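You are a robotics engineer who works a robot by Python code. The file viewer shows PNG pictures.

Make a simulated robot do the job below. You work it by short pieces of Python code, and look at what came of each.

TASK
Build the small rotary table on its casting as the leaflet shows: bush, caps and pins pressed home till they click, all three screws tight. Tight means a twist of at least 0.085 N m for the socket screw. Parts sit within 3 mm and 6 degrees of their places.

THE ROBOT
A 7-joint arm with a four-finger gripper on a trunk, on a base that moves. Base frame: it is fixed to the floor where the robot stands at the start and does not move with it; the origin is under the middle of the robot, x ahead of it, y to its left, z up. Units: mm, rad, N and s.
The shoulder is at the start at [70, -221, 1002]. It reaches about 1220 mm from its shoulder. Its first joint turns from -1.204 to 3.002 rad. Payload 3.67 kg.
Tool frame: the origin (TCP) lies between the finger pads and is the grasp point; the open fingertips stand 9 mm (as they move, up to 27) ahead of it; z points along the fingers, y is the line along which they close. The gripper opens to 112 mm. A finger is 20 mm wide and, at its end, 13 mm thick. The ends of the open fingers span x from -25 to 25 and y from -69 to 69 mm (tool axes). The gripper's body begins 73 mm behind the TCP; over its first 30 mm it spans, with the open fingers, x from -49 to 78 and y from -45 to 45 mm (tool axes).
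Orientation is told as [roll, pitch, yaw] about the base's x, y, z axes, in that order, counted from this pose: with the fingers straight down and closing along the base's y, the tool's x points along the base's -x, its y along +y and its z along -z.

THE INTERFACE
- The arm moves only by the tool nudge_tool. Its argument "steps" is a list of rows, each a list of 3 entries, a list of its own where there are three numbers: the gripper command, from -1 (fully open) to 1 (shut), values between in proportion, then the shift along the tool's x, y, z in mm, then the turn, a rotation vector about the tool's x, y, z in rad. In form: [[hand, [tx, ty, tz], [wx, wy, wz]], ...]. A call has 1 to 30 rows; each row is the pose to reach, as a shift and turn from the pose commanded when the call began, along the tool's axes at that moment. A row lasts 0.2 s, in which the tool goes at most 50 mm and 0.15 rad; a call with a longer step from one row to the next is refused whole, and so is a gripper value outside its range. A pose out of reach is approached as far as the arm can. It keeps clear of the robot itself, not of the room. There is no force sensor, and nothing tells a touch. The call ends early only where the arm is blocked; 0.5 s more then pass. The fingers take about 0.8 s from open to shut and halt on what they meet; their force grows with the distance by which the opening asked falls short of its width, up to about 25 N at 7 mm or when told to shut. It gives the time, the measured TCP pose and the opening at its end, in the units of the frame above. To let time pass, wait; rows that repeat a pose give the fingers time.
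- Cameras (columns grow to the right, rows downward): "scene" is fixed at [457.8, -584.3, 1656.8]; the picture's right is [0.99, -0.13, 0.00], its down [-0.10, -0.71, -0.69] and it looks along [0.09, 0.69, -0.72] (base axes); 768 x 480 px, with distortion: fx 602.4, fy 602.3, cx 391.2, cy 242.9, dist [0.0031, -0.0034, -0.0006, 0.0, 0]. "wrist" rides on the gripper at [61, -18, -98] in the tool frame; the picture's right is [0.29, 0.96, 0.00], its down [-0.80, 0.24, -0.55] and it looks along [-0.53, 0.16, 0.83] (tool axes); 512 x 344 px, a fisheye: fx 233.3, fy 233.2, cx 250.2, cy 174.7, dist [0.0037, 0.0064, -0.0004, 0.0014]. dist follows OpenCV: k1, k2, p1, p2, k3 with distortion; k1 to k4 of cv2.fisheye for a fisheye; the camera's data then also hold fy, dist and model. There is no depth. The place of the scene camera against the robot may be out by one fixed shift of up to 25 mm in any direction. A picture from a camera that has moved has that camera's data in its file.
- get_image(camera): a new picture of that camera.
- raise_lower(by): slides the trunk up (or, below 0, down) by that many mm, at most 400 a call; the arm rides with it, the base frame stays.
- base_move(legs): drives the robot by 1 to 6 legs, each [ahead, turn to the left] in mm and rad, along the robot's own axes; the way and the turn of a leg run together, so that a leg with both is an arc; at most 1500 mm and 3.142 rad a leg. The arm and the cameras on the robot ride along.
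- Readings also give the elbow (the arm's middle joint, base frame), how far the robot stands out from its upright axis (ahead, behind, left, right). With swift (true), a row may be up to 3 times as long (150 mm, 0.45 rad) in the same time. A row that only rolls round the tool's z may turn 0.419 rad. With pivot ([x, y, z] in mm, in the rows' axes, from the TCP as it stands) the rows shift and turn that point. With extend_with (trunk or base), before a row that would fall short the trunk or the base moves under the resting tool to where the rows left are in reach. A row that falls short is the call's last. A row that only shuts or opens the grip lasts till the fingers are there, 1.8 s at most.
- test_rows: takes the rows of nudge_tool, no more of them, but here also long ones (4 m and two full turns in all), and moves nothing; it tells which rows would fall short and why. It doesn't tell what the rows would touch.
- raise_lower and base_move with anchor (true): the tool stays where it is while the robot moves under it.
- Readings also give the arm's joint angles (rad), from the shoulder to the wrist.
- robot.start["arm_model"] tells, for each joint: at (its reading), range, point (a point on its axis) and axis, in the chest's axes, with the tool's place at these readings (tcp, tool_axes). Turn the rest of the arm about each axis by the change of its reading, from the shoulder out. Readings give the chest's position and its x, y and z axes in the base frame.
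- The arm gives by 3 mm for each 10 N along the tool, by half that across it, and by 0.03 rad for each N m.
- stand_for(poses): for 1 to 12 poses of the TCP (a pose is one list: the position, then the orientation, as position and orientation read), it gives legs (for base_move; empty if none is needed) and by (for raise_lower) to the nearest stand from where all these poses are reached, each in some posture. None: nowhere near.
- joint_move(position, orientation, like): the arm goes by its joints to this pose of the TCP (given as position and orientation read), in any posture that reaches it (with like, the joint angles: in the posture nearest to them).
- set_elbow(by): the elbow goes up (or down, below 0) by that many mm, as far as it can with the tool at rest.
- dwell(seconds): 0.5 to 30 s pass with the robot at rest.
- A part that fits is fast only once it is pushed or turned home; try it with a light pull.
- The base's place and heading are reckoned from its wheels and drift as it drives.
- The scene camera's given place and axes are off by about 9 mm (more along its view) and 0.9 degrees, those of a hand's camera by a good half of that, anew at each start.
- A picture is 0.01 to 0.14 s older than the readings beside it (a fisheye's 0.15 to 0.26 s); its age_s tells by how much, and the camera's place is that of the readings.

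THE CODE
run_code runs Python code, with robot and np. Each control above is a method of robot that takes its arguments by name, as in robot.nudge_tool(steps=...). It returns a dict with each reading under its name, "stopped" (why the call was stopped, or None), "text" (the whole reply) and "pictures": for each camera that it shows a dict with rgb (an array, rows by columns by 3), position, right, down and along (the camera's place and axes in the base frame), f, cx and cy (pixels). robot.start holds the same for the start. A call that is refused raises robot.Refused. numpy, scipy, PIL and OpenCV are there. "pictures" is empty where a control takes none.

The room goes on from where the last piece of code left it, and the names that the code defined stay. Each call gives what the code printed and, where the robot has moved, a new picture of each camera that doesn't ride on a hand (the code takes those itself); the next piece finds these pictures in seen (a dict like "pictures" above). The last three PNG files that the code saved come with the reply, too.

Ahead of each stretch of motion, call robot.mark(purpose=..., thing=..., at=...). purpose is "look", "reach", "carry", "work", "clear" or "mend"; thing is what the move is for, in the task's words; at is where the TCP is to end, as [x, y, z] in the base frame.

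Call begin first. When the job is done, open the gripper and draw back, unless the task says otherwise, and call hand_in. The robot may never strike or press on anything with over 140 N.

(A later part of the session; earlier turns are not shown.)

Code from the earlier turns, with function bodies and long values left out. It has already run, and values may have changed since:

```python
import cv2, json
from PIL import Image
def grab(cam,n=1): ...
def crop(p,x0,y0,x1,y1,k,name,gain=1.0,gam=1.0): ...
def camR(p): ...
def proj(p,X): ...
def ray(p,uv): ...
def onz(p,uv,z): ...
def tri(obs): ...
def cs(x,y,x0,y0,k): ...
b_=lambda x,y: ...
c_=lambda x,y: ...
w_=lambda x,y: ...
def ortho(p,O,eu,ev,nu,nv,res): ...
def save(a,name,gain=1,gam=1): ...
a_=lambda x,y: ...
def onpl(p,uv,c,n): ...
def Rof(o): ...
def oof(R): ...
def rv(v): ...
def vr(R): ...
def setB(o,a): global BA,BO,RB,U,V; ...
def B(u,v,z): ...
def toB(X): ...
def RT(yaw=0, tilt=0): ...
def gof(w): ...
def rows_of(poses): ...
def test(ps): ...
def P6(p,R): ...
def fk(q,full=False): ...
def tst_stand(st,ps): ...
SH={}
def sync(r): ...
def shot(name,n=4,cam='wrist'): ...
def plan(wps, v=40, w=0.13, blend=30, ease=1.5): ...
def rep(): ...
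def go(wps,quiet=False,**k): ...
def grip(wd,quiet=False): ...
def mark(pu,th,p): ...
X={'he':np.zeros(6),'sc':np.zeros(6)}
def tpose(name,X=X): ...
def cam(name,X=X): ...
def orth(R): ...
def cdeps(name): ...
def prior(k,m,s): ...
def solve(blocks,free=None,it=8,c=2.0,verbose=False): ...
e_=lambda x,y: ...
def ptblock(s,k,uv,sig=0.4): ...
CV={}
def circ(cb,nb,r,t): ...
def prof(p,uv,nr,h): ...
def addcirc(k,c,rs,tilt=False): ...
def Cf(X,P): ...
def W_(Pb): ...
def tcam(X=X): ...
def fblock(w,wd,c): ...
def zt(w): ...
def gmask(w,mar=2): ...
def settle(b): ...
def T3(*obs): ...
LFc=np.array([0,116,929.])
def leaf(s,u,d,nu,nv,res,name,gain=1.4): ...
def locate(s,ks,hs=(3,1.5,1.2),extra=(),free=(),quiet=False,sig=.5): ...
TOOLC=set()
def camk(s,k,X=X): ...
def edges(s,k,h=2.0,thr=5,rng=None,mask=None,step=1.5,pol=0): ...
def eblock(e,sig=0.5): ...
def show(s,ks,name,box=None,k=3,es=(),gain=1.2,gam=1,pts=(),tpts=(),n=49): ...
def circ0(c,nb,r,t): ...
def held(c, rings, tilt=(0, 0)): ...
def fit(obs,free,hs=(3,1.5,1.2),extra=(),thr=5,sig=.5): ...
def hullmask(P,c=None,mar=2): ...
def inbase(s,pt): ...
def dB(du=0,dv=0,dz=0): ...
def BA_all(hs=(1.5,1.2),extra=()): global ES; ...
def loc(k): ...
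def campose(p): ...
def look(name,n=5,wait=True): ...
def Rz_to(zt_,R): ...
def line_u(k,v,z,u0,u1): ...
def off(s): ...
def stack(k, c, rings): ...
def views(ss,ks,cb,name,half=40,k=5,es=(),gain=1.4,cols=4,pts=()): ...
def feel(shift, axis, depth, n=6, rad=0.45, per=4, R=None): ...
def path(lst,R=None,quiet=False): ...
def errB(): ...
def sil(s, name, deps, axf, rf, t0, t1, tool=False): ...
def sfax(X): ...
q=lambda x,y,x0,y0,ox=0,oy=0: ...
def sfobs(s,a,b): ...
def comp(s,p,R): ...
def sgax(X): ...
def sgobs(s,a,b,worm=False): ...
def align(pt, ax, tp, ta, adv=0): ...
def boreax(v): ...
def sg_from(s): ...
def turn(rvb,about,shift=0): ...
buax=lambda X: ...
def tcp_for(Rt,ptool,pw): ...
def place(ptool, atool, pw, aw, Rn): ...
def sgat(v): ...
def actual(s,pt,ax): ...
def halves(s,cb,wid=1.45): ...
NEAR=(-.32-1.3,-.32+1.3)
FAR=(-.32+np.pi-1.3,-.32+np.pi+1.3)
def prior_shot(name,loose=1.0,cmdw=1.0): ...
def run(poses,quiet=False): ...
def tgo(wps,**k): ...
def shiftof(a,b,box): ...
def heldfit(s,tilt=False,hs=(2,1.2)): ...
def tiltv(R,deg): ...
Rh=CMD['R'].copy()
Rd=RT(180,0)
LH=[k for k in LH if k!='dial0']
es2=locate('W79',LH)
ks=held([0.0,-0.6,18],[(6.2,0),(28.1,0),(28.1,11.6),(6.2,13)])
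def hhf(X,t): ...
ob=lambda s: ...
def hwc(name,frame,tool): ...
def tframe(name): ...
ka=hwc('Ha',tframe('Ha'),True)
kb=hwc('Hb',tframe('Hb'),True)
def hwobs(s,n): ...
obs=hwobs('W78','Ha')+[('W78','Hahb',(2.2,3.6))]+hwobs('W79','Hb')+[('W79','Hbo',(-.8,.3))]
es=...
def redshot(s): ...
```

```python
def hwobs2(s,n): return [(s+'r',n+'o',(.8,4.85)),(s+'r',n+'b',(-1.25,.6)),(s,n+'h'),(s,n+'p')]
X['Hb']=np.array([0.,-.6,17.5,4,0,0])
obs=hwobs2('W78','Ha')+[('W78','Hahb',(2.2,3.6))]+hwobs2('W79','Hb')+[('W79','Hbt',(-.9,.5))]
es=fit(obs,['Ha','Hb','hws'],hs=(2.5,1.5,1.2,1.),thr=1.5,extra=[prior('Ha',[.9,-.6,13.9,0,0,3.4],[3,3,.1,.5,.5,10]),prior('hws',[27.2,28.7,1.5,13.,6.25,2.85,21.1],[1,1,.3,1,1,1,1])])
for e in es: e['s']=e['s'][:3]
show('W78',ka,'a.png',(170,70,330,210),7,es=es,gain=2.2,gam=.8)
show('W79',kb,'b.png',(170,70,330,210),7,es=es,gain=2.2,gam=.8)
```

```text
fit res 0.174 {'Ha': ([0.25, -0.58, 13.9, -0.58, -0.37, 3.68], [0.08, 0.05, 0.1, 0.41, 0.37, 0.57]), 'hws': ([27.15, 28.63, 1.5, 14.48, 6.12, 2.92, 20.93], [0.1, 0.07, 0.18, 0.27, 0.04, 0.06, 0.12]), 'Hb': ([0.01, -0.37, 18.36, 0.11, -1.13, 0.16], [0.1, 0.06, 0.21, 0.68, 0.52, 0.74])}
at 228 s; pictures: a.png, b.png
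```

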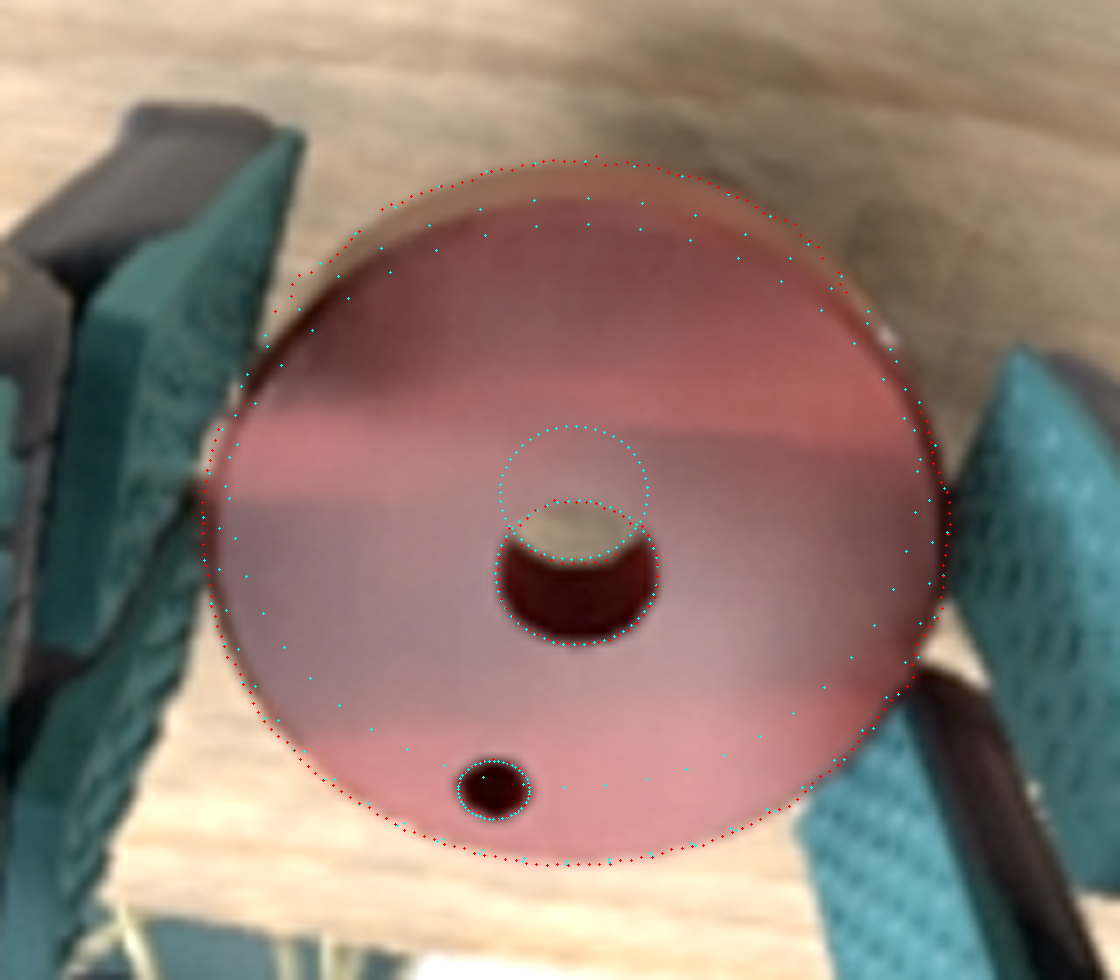

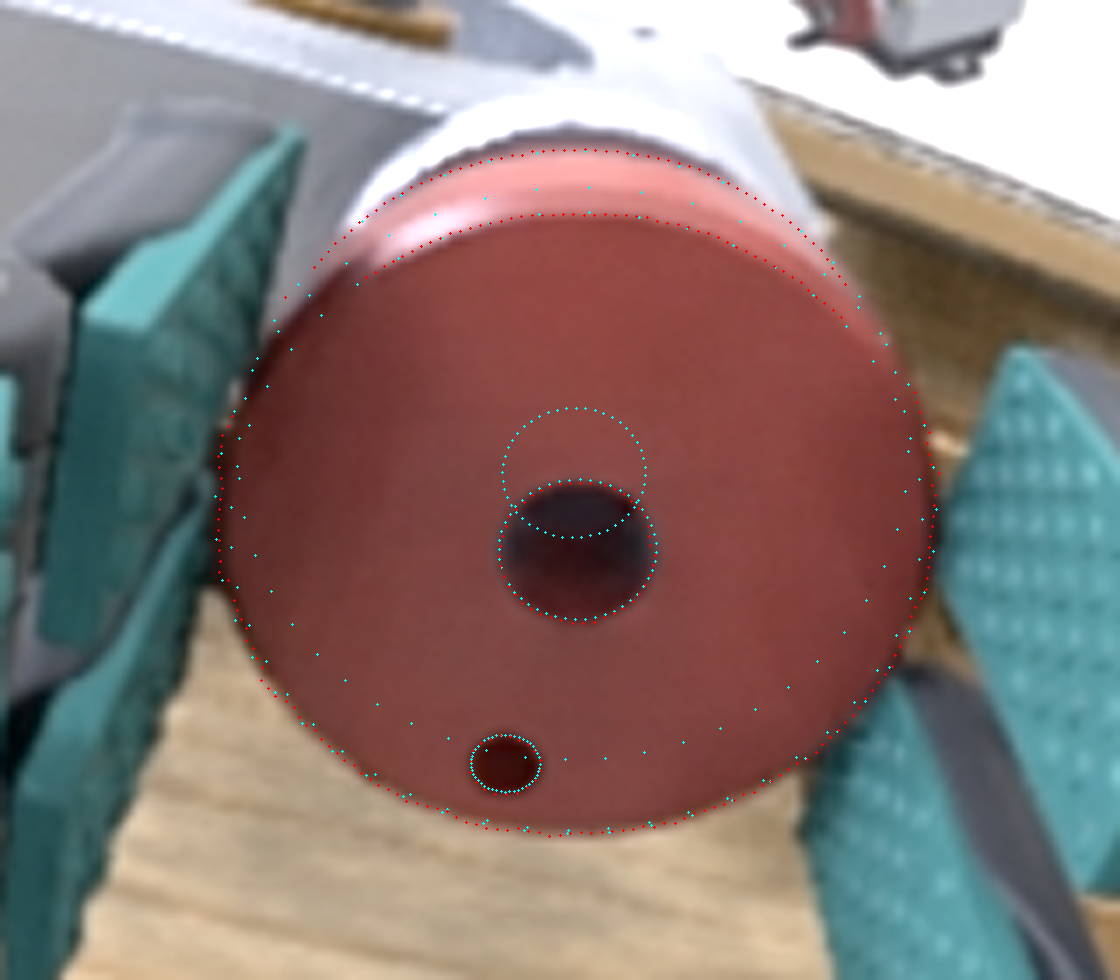

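```python
go([(dB(-0.15,8,0),Rh,None,3)],ease=1)
def hwlook(s):
    look(s);redshot(s);SH[s]['tmask']=None
    es=fit(hwobs2(s,'Hb')[:2]+[(s,'Hbp'),(s,'Hbt',(-.9,.5))],['Hb'],hs=(2.5,1.5,1.2),thr=1.5)
    SH[s]['hmask']=SH['W79']['hmask'];locate(s,LH)
    print('front',inbase(s,X['Hb'][:3]+[0,0,14]),'back',inbase(s,X['Hb'][:3]))
    for e in es: e['s']=s
    show(s,kb+['se'],'b.png',(170,70,330,210),7,es=es,gain=2.2,gam=.8)
hwlook('W80')
```

```text
t 229.2 cmd [  37.6 -145.5  920.7] err [-1.67  1.64 -1.4 ] mrad [ 3. -2.  2.] open 57.0 q [ 2.69  1.21 -0.58  2.22 -1.02  1.27  2.67]
fit res 0.154 {'Hb': ([-0.05, -0.33, 18.63, -0.32, -0.75, 0.18], [0.05, 0.06, 0.13, 0.39, 0.56, 0.78])}
W80 tcp [  37.18 -145.06  921.15] d [-0.42  0.44  0.45] mrad [-8.12 -0.66 -0.79] sd [0.23 0.31 0.15 1.14 1.01 1.59] res 0.3468258352129907
front [  36.71 -112.44  920.9 ] back [  36.77 -126.44  920.99]
at 230 s; pictures: scene, b.png
```

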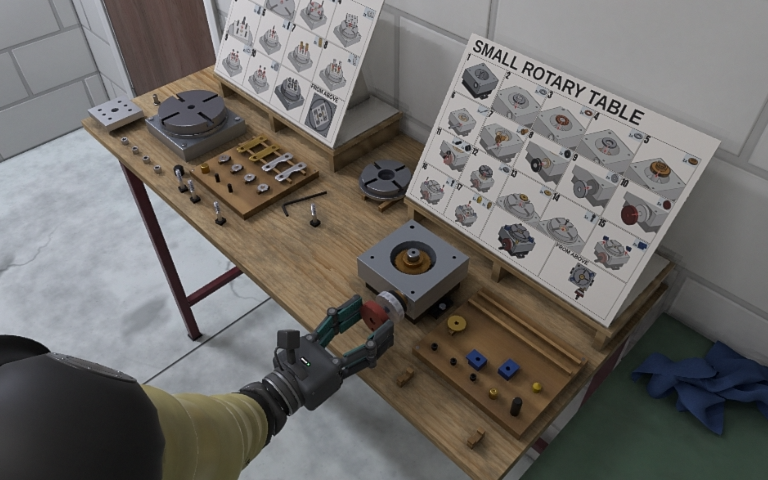

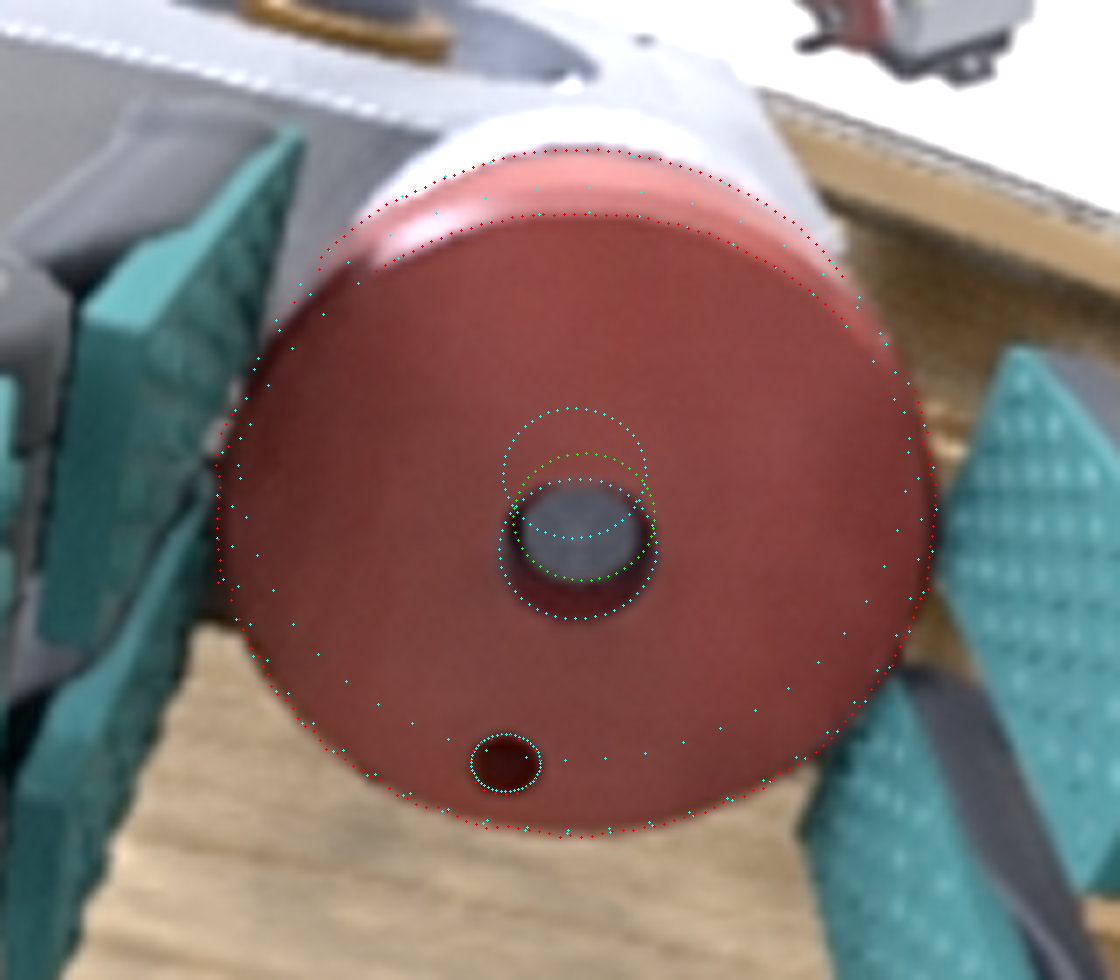

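```python
go([(dB(0.1,19,0.3),Rh,None,6)],ease=1.5)
hwlook('W81')
```

```text
t 230.9 cmd [  37.7 -126.5  921. ] err [-0.37  0.2   0.2 ] mrad [ 2. -1.  0.] open 57.0 q [ 2.68  1.23 -0.53  2.2  -1.    1.23  2.65]
fit res 0.129 {'Hb': ([0.02, -0.36, 18.43, -0.25, -0.58, 0.08], [0.05, 0.06, 0.13, 0.39, 0.57, 0.85])}
W81 tcp [  37.24 -128.34  921.08] d [-0.46 -1.84  0.08] mrad [-6.99  0.35 -1.83] sd [0.19 0.31 0.14 1.03 0.92 1.58] res 0.37370742443954924
front [ 36.77 -95.91 920.94] back [  36.82 -109.91  921.01]
at 231 s; pictures: scene, b.png
```

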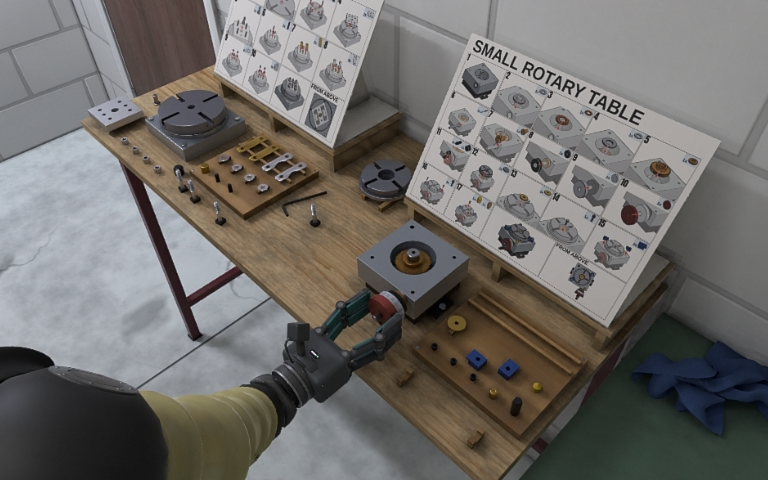

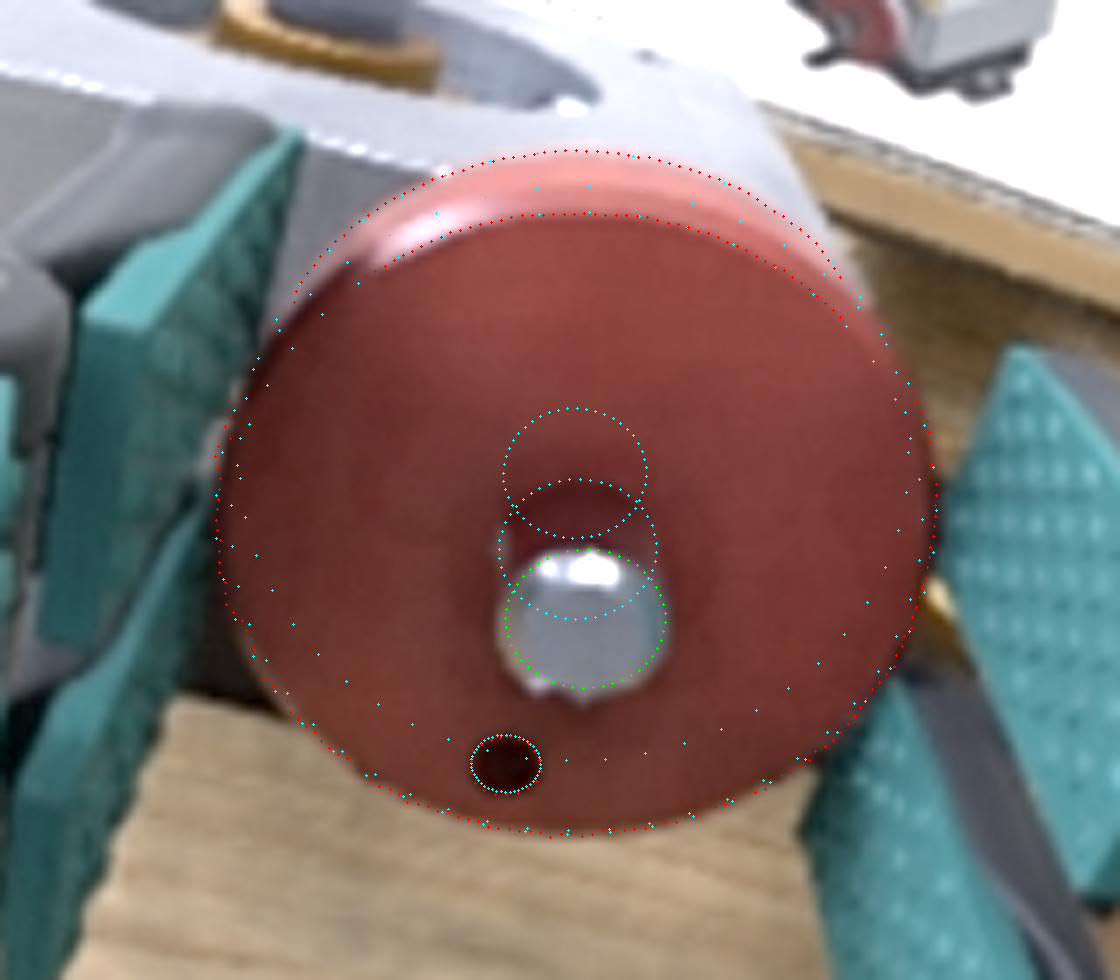

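```python
S81=shot('S81',8,'scene')
crop(S81,150,140,240,220,12,'a.png',1.5,.85)
cb=np.array([-550.4,-116.9,870])
ss=[]
for s in SH:
    if SH[s]['cam']=='wrist' and 'T'+s in X and s!='W61':
        c=cam(s);uv=proj(c,W_(cb))[0];d=np.linalg.norm(c['position']-W_(cb))
        if 10<uv[0]<500 and 10<uv[1]<290 and np.hypot(*(uv-[250,174]))<250 and not SH[s].get('mask',gmask(100))[int(uv[1]),int(uv[0])]: ss.append((round(d),s))
print(sorted(ss))
views([s for d,s in sorted(ss)[:6]],[],cb,'b.png',half=30,k=8,cols=3,pts=[W_(cb)])
print(X['pcap'],X['pbolt'])
```

```text
[(427, 'W2'), (428, 'W1')]
[159.65 444.37 874.09] [633.93  29.14 870.83]
at 231 s; pictures: a.png, b.png
```

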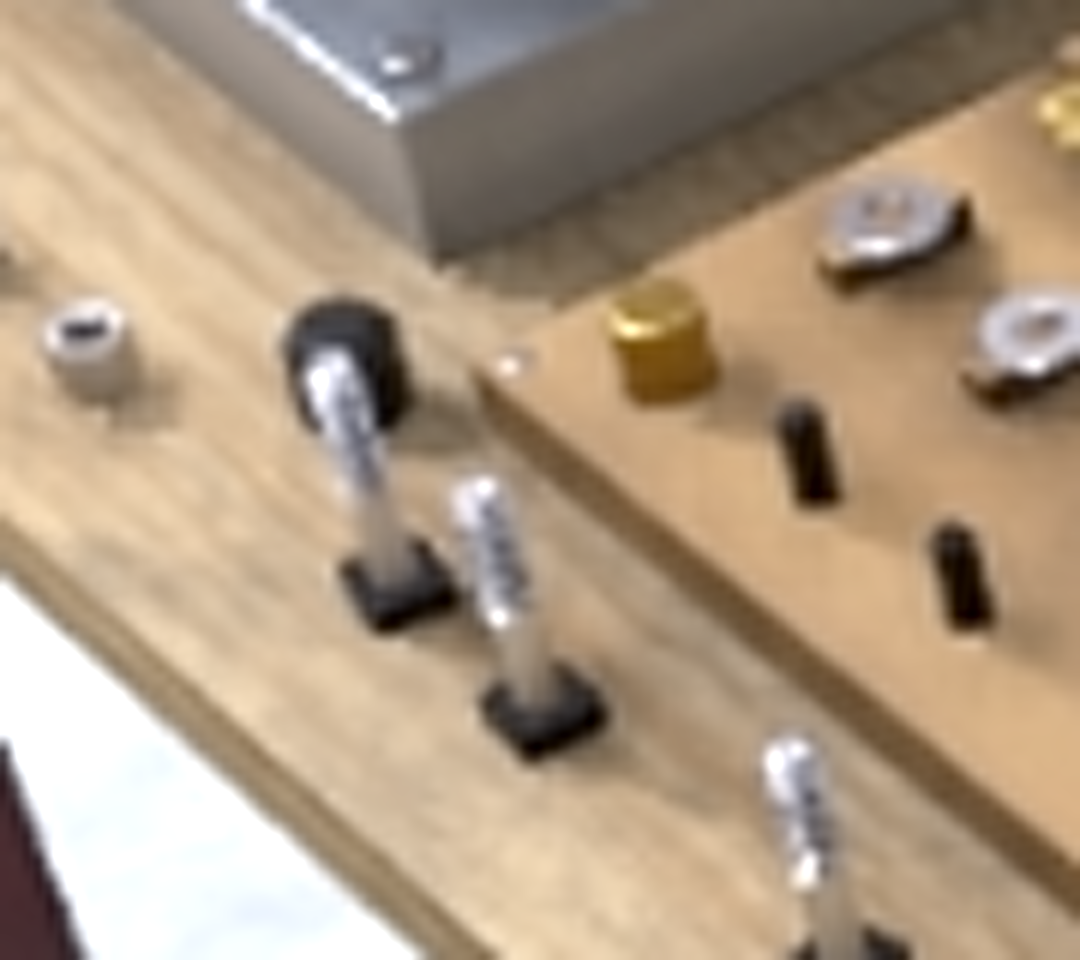

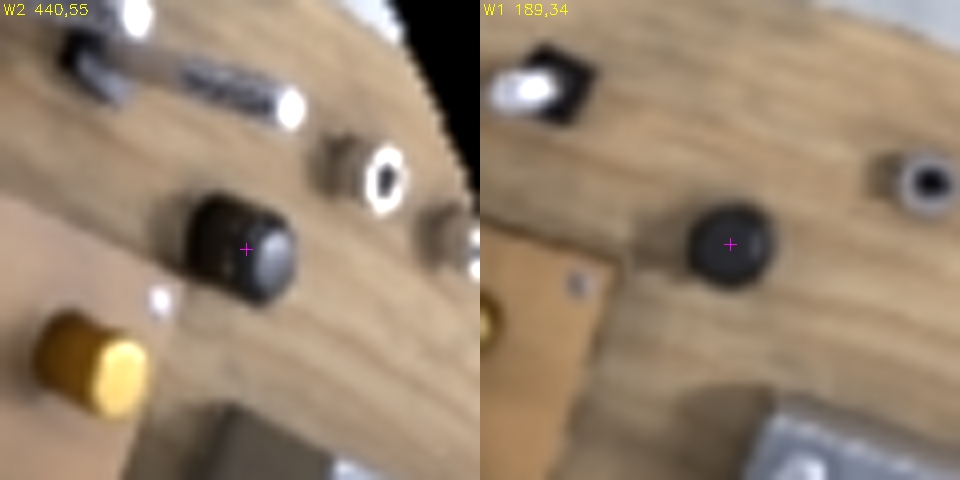

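```python
def omap(s,c,z,name=None,nu=700,nv=600,res=.3,gain=1.4,step=20):
    a=ortho(cam(s),B(c[0],c[1],z),U,-V,nu,nv,res);a=np.ascontiguousarray((255*np.clip(a*gain/255,0,1)).astype(np.uint8))
    for u in range(int(c[0]-nu*res/2)//step*step,int(c[0]+nu*res/2)+step,step):
        x=int(round((u-c[0])/res+nu/2));cv2.putText(a,str(u),(x-12,10),0,.35,(255,255,0),1)
        for v in range(int(c[1]-nv*res/2)//step*step,int(c[1]+nv*res/2)+step,step):
            y=int(round(-(v-c[1])/res+nv/2));cv2.drawMarker(a,(x,y),(0,255,255),cv2.MARKER_CROSS,5,1);cv2.putText(a,str(v),(0,y+4),0,.35,(255,255,0),1)
    if name: Image.fromarray(a).save(name)
    return a
Image.fromarray(np.hstack([omap('W1',(-550,-100),860),omap('S81',(-550,-100),860)])).save('a.png')
```

```text
at 231 s; pictures: a.png
```

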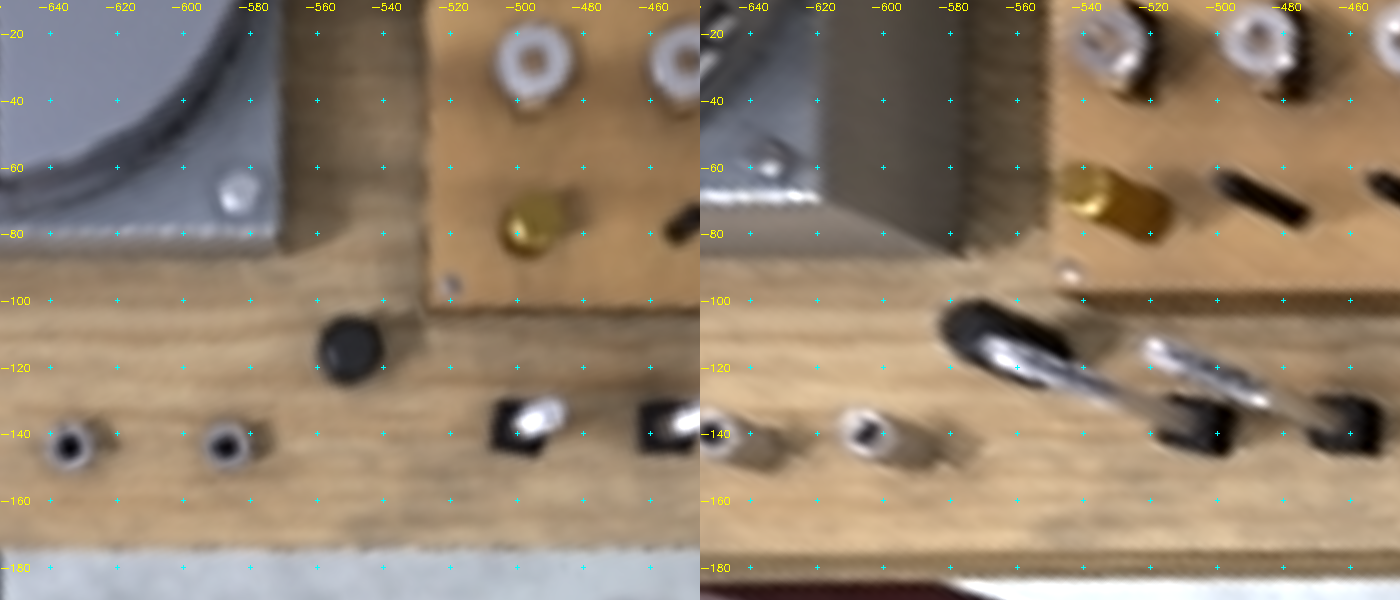

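```python
Rc=RT(-55,0)
legs=[(B(37.6,-150,930),Rh,68,18),(B(10,-172,975),tiltv(Rd,72),68),(B(-150,-135,1010),tiltv(RT(-150),35),30),(B(-450,-118,1020),tiltv(RT(-80),5),30),(B(-549.5,-117,995),Rc,30),(B(-549.5,-117,948),Rc,30,25)]
ps=plan(legs,v=45,w=.14,blend=45);idx=np.unique(np.linspace(0,len(ps)-1,min(len(ps),30)).round().astype(int));t=test([ps[i][:2] for i in idx]);print(len(ps),t[:300])
assert 'every row is in reach' in t
mark('clear','red handwheel',B(37.6,-150,930))
run([(dB(0,-1.5,0),Rh,gof(68))],True)
mark('reach','black cap',B(-550.4,-116.5,892.5))
go(legs,v=45,w=.14,blend=45)
W82=look('W82')
kc=stack('CP',(-550.4,-116.5),[(9.6,860),(9.6,876),(7,879)])
show('W82',kc,'a.png',k=3)
S82=shot('S82',6,'scene');crop(S82,350,260,450,340,10,'b.png',1.5)
```

```text
25 every row is in reach
t 237.7 cmd [-549.5 -117.   948. ] err [-1.11  1.58  1.  ] mrad [-2. -5. -1.] open 30.1 q [ 2.37  0.02  0.52  1.96 -0.69 -0.6   2.02]
at 238 s; pictures: scene, a.png, b.png
```

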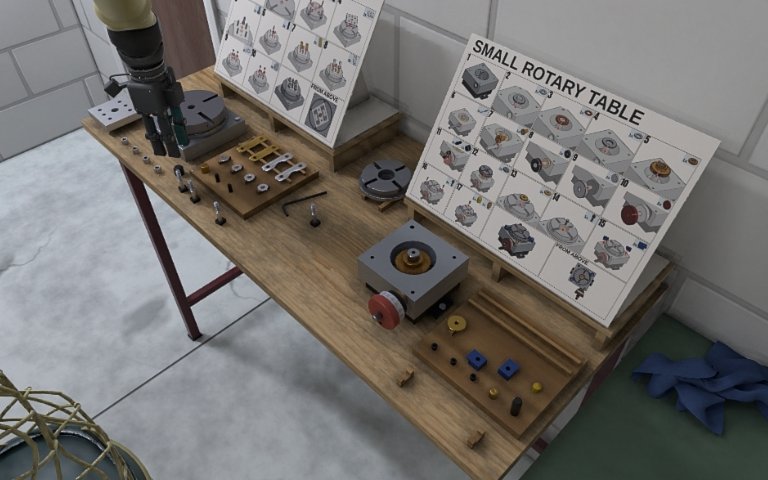

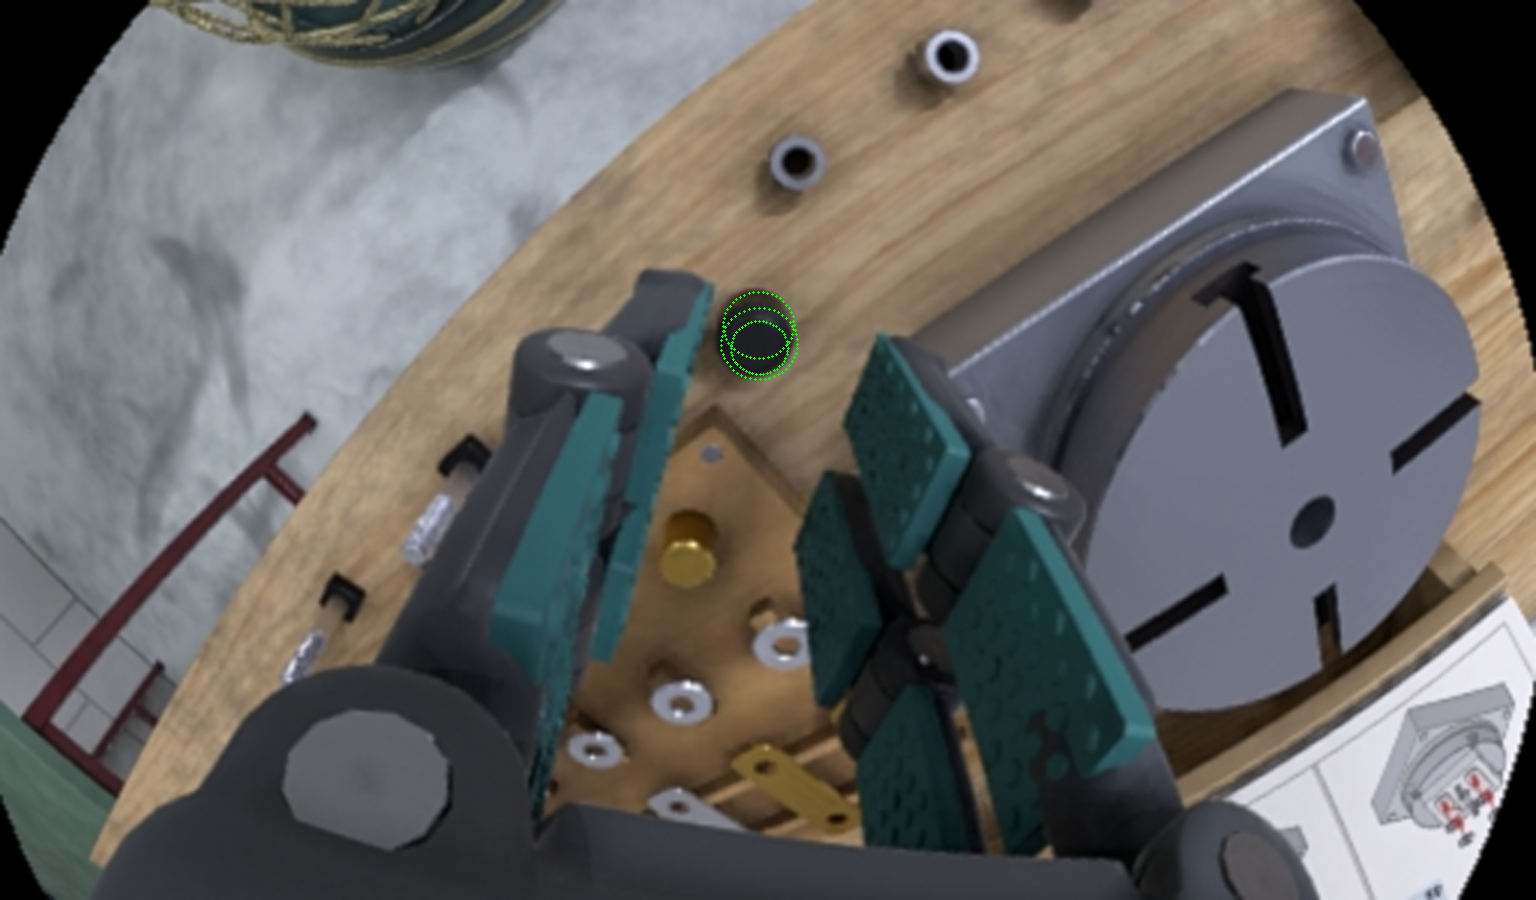

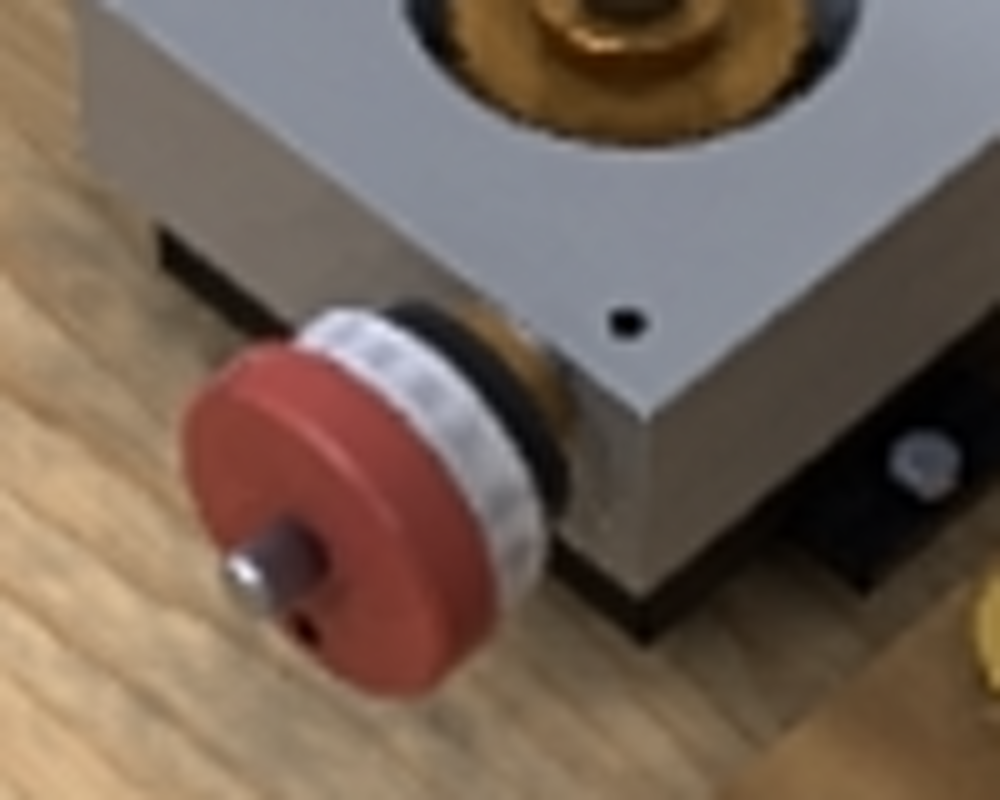

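```python
locate('W82',[])
near,far=halves('W82',X['CP'])
es=fit([('W82','CP_0',near),('W82','CP_1',far)],['CP','CP_0','CP_1'],hs=(2,1.2),thr=3,extra=[prior('CP_0',[9.6,860],[1,.01]),prior('CP_1',[9.6,876],[1,3]),(['CP_0','CP_1'],lambda X:np.array([(X['CP_0'][0]-X['CP_1'][0])/.02]),False)])
show('W82',kc[:2],'a.png',(225,85,285,155),14,es=es,gain=2.2,gam=.7,n=25)
# best views of the leaflet
best=[]
for s in SH:
    if SH[s]['cam']=='wrist' and 'T'+s in X and s!='W61':
        c=cam(s);P=W_(LFc+np.array([-85,0,0])+np.array([0,.469,.883])*110);uv=proj(c,P)[0];d=np.linalg.norm(c['position']-P)
        if 20<uv[0]<490 and 20<uv[1]<290 and np.hypot(*(uv-[250,174]))<240 and not SH[s].get('mask',gmask(100))[int(uv[1]),int(uv[0])]: best.append((round(d),s))
print(sorted(best))
Image.fromarray(np.hstack([np.clip(leaf(s,-75,110,600,600,.2,None)*1.3,0,255).astype(np.uint8) for s in [sorted(best)[0][1],'S81']])).save('b.png')
```

```text
W82 tcp [-549.22 -115.84  949.5 ] d [0.28 1.16 1.5 ] mrad [-1.48 -3.45 -1.47] sd [0.53 0.53 0.53 1.36 1.36 1.36] res None
fit res 0.073 {'CP': ([-549.59, -117.67], [0.22, 0.23]), 'CP_0': ([9.76, 860.0], [0.23, 0.01]), 'CP_1': ([9.76, 875.21], [0.23, 1.45])}
[(338, 'W0')]
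at 238 s; pictures: a.png, b.png
```

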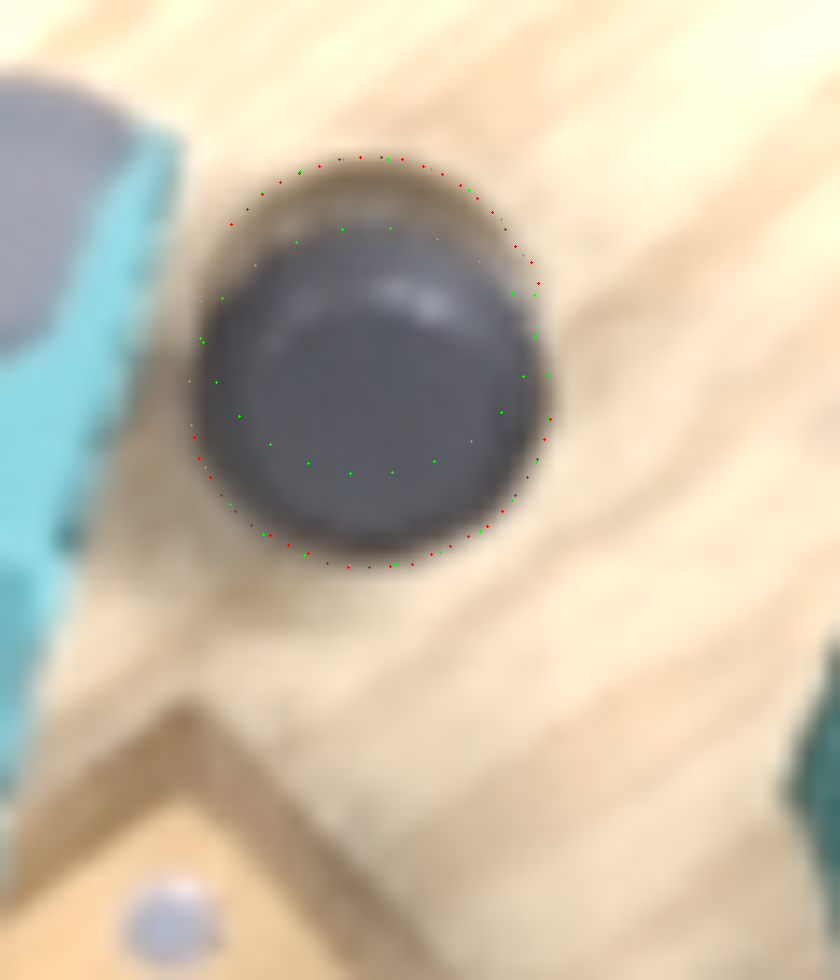

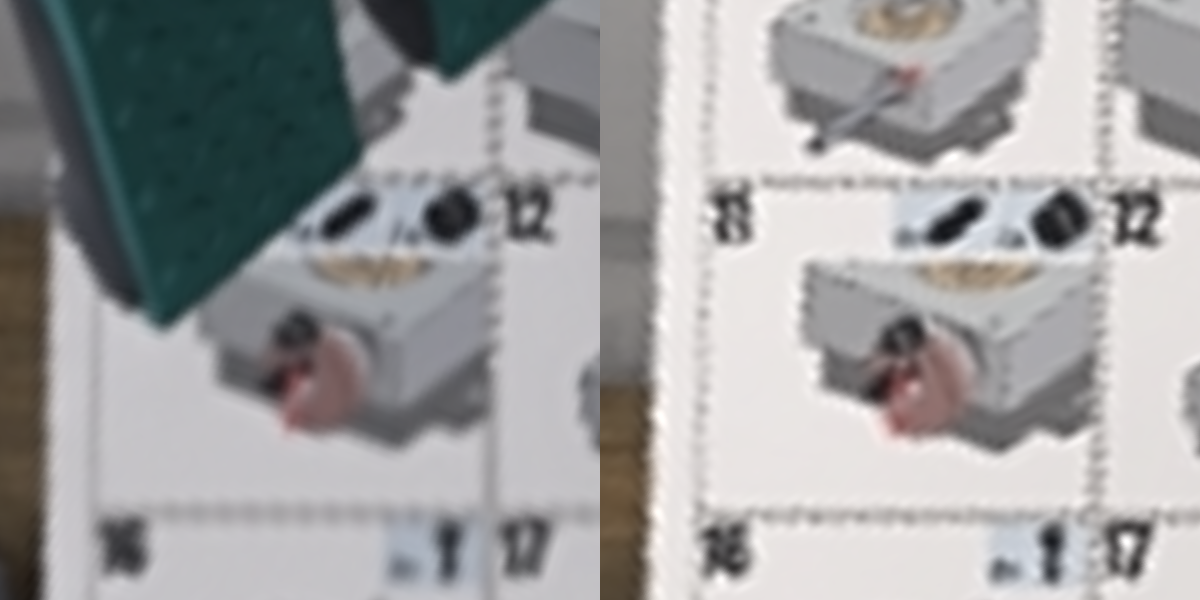

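```python
go([(B(-549.9,-118.8,915),Rc,30,20),(B(-549.9,-118.8,891.6),Rc,30,12)],ease=1.5,blend=5)
grip(0)
mark('carry','black cap',B(37.5,-143,921))
path([(0,0,4),(0,0,12),(0,0,24)])
W83=look('W83')
ks=held([0.3,-0.4,13],[(6,0),(9.7,3.5),(9.7,19.5)])
show('W83',ks,'a.png',(205,90,305,200),9,gain=2.2,gam=.7,n=25)
```

```text
t 239.9 cmd [-549.9 -118.8  891.6] err [-2.03  1.36  0.5 ] mrad [-2. -4. -1.] open 30.1 q [ 2.29 -0.04  0.48  1.95 -0.73 -0.51  2.06]
t 240.7 cmd [-549.9 -118.8  891.6] err [-1.98  1.58  0.3 ] mrad [-4. -1.  4.] open 16.1 q [ 2.29 -0.04  0.48  1.95 -0.73 -0.51  2.05]
t 241.8 cmd [-549.9 -118.8  915.6] err [-1.46  1.43  0.7 ] mrad [-4. -1.  4.] open 16.3 q [ 2.33 -0.02  0.49  1.96 -0.7  -0.55  2.03]
at 242 s; pictures: scene, a.png
```

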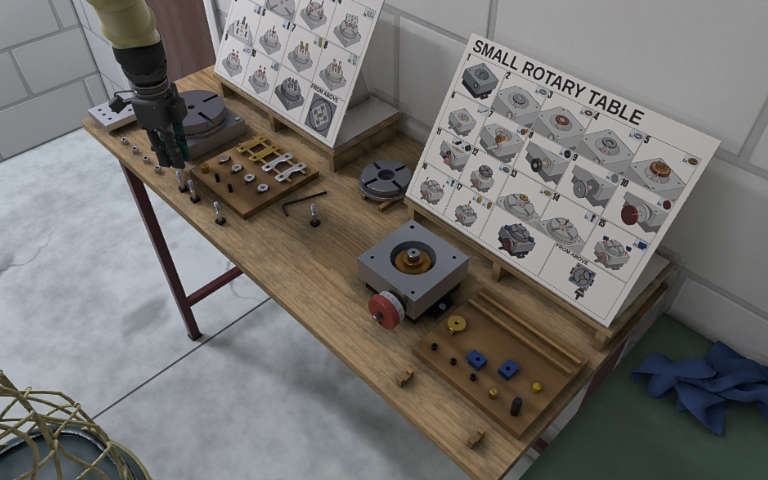

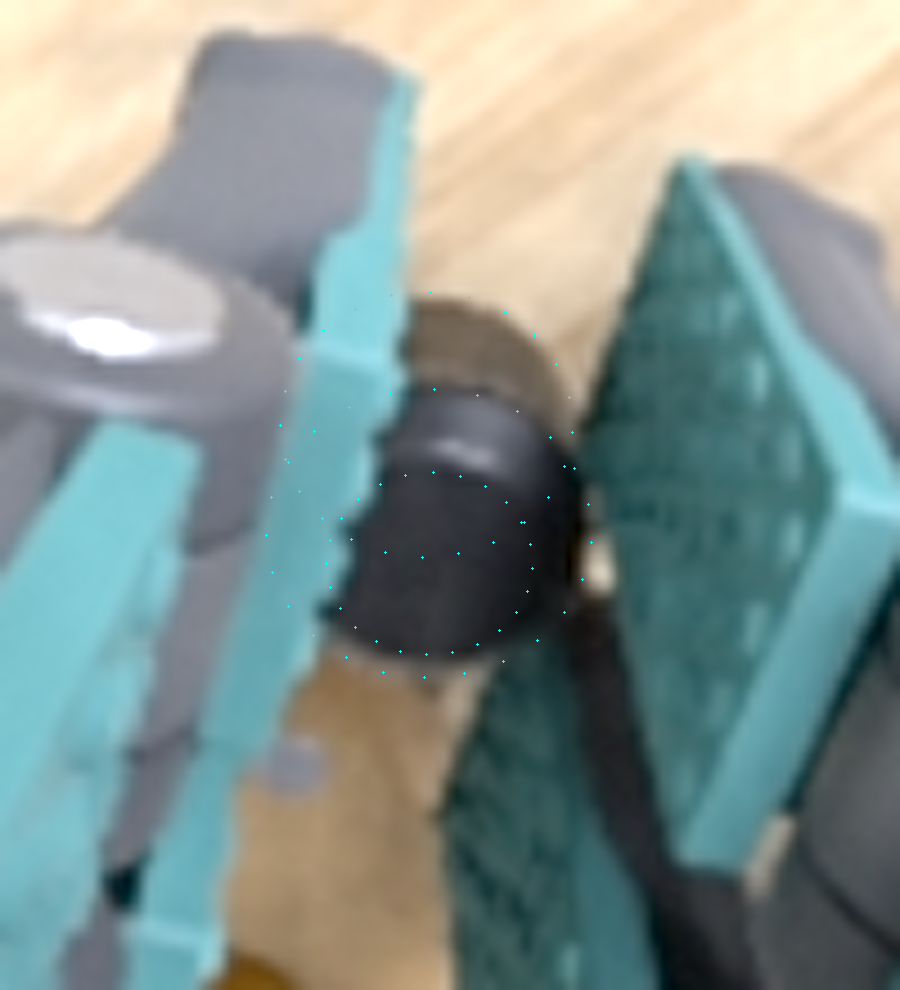

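```python
tgo([(B(-549.9,-118.8,1000),Rc,None,30),(B(-430,-125,1020),tiltv(RT(-80),5)),(B(-150,-150,995),tiltv(RT(-150),42)),(B(10,-188,948),tiltv(Rd,78)),(B(37.65,-180,920.8),Rh),(B(37.65,-159.3,920.8),Rh,None,12)],v=45,w=.14,blend=35)
W84=look('W84')
# handwheel on the shaft, bench frame
def bframe(name):
    def f(X):
        q=X[name];n=RB@np.array([q[3]/100,1,q[4]/100]);n/=np.linalg.norm(n);a=RB@np.array([np.sin(q[5]/100),0,-np.cos(q[5]/100)]);a-=n*(n@a);return W_(q[:3]),n,a/np.linalg.norm(a)
    return f
X['HW']=np.array([36.8,-109.9,921.0,-.2,0,0]);kw=hwc('HW',bframe('HW'),False)
SH['W84']['hmask']=SH['W84']['mask']|hullmask(np.vstack([CV[k][1](X,np.linspace(0,6.28,40)) for k in ('HWo','HWb')]),cam('W84'),mar=3)
es2=locate('W84',LH)
print('rim',inbase('W84',[0,-.4,32.3]))
show('W84',LH+ks+['se']+kw,'a.png',k=3,es=es2)
show('W84',ks+['se']+kw,'b.png',(205,80,305,190),9,gain=2.2,gam=.7,n=25)
```

```text
Traceback (most recent call last):
  File "code122", line 1, in <module>
    tgo([(B(-549.9,-118.8,1000),Rc,None,30),(B(-430,-125,1020),tiltv(RT(-80),5)),(B(-150,-150,995),tiltv(RT(-150),42)),(B(10,-188,948),tiltv(Rd,78)),(B(37.65,-180,920.8),Rh),(B(37.65,-159.3,920.8),Rh,None,12)],v=45,w=.14,blend=35)
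    ~~~^^^^^^^^^^^^^^^^^^^^^^^^^^^^^^^^^^^^^^^^^^^^^^^^^^^^^^^^^^^^^^^^^^^^^^^^^^^^^^^^^^^^^^^^^^^^^^^^^^^^^^^^^^^^^^^^^^^^^^^^^^^^^^^^^^^^^^^^^^^^^^^^^^^^^^^^^^^^^^^^^^^^^^^^^^^^^^^^^^^^^^^^^^^^^^^^^^^^^^^^^^^^^^^^^^^^^^^^^^^^^^^
  File "code88", line 15, in tgo
    if 'every row is in reach' not in t: raise RuntimeError(t)
                                         ^^^^^^^^^^^^^^^^^^^^^
RuntimeError: would fall short: row 18 (row 18: joint 4 at its end (1 is at the shoulder); short by 29.0 mm and 0.14 rad; another posture of the arm reaches the last pose; with extend_with the robot looks for a place from which the rows are in reach)
at 242 s; pictures: scene
```

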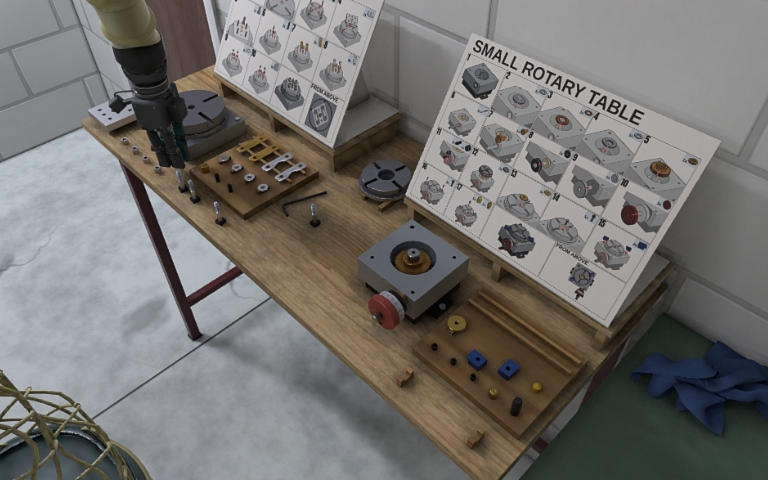

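```python
tgo([(B(-549.9,-118.8,995),Rc,None,30),(B(-430,-100,1010),tiltv(RT(-80),3)),(B(-150,-105,990),tiltv(RT(-150),30)),(B(10,-186,948),tiltv(Rd,76)),(B(37.65,-180,920.8),Rh),(B(37.65,-159.3,920.8),Rh,None,12)],v=45,w=.14,blend=35)
W84=look('W84')
def bframe(name):
    def f(X):
        q=X[name];n=RB@np.array([q[3]/100,1,q[4]/100]);n/=np.linalg.norm(n);a=RB@np.array([np.sin(q[5]/100),0,-np.cos(q[5]/100)]);a-=n*(n@a);return W_(q[:3]),n,a/np.linalg.norm(a)
    return f
X['HW']=np.array([36.8,-109.9,921.0,-.2,0,0]);kw=hwc('HW',bframe('HW'),False)
SH['W84']['hmask']=SH['W84']['mask']|hullmask(np.vstack([CV[k][1](X,np.linspace(0,6.28,40)) for k in ('HWo','HWb')]),cam('W84'),mar=3)
es2=locate('W84',LH)
print('rim',inbase('W84',[0,-.4,32.3]))
show('W84',LH+ks+['se']+kw,'a.png',k=3,es=es2)
show('W84',ks+['se']+kw,'b.png',(205,80,305,190),9,gain=2.2,gam=.7,n=25)
```

```text
t 248.9 cmd [  37.65 -159.3   920.8 ] err [-1.4   1.24 -0.7 ] mrad [-2.  4. -2.] open 15.9 q [ 2.67  1.18 -0.61  2.24 -1.02  1.32  2.69]
W84 tcp [  37.5  -157.81  920.41] d [-0.15  1.49 -0.39] mrad [-10.64   2.63  -1.74] sd [0.25 0.38 0.17 1.06 1.   1.55] res 0.3373976355141959
rim [  36.98 -125.52  920.13]
at 249 s; pictures: scene, a.png, b.png
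```

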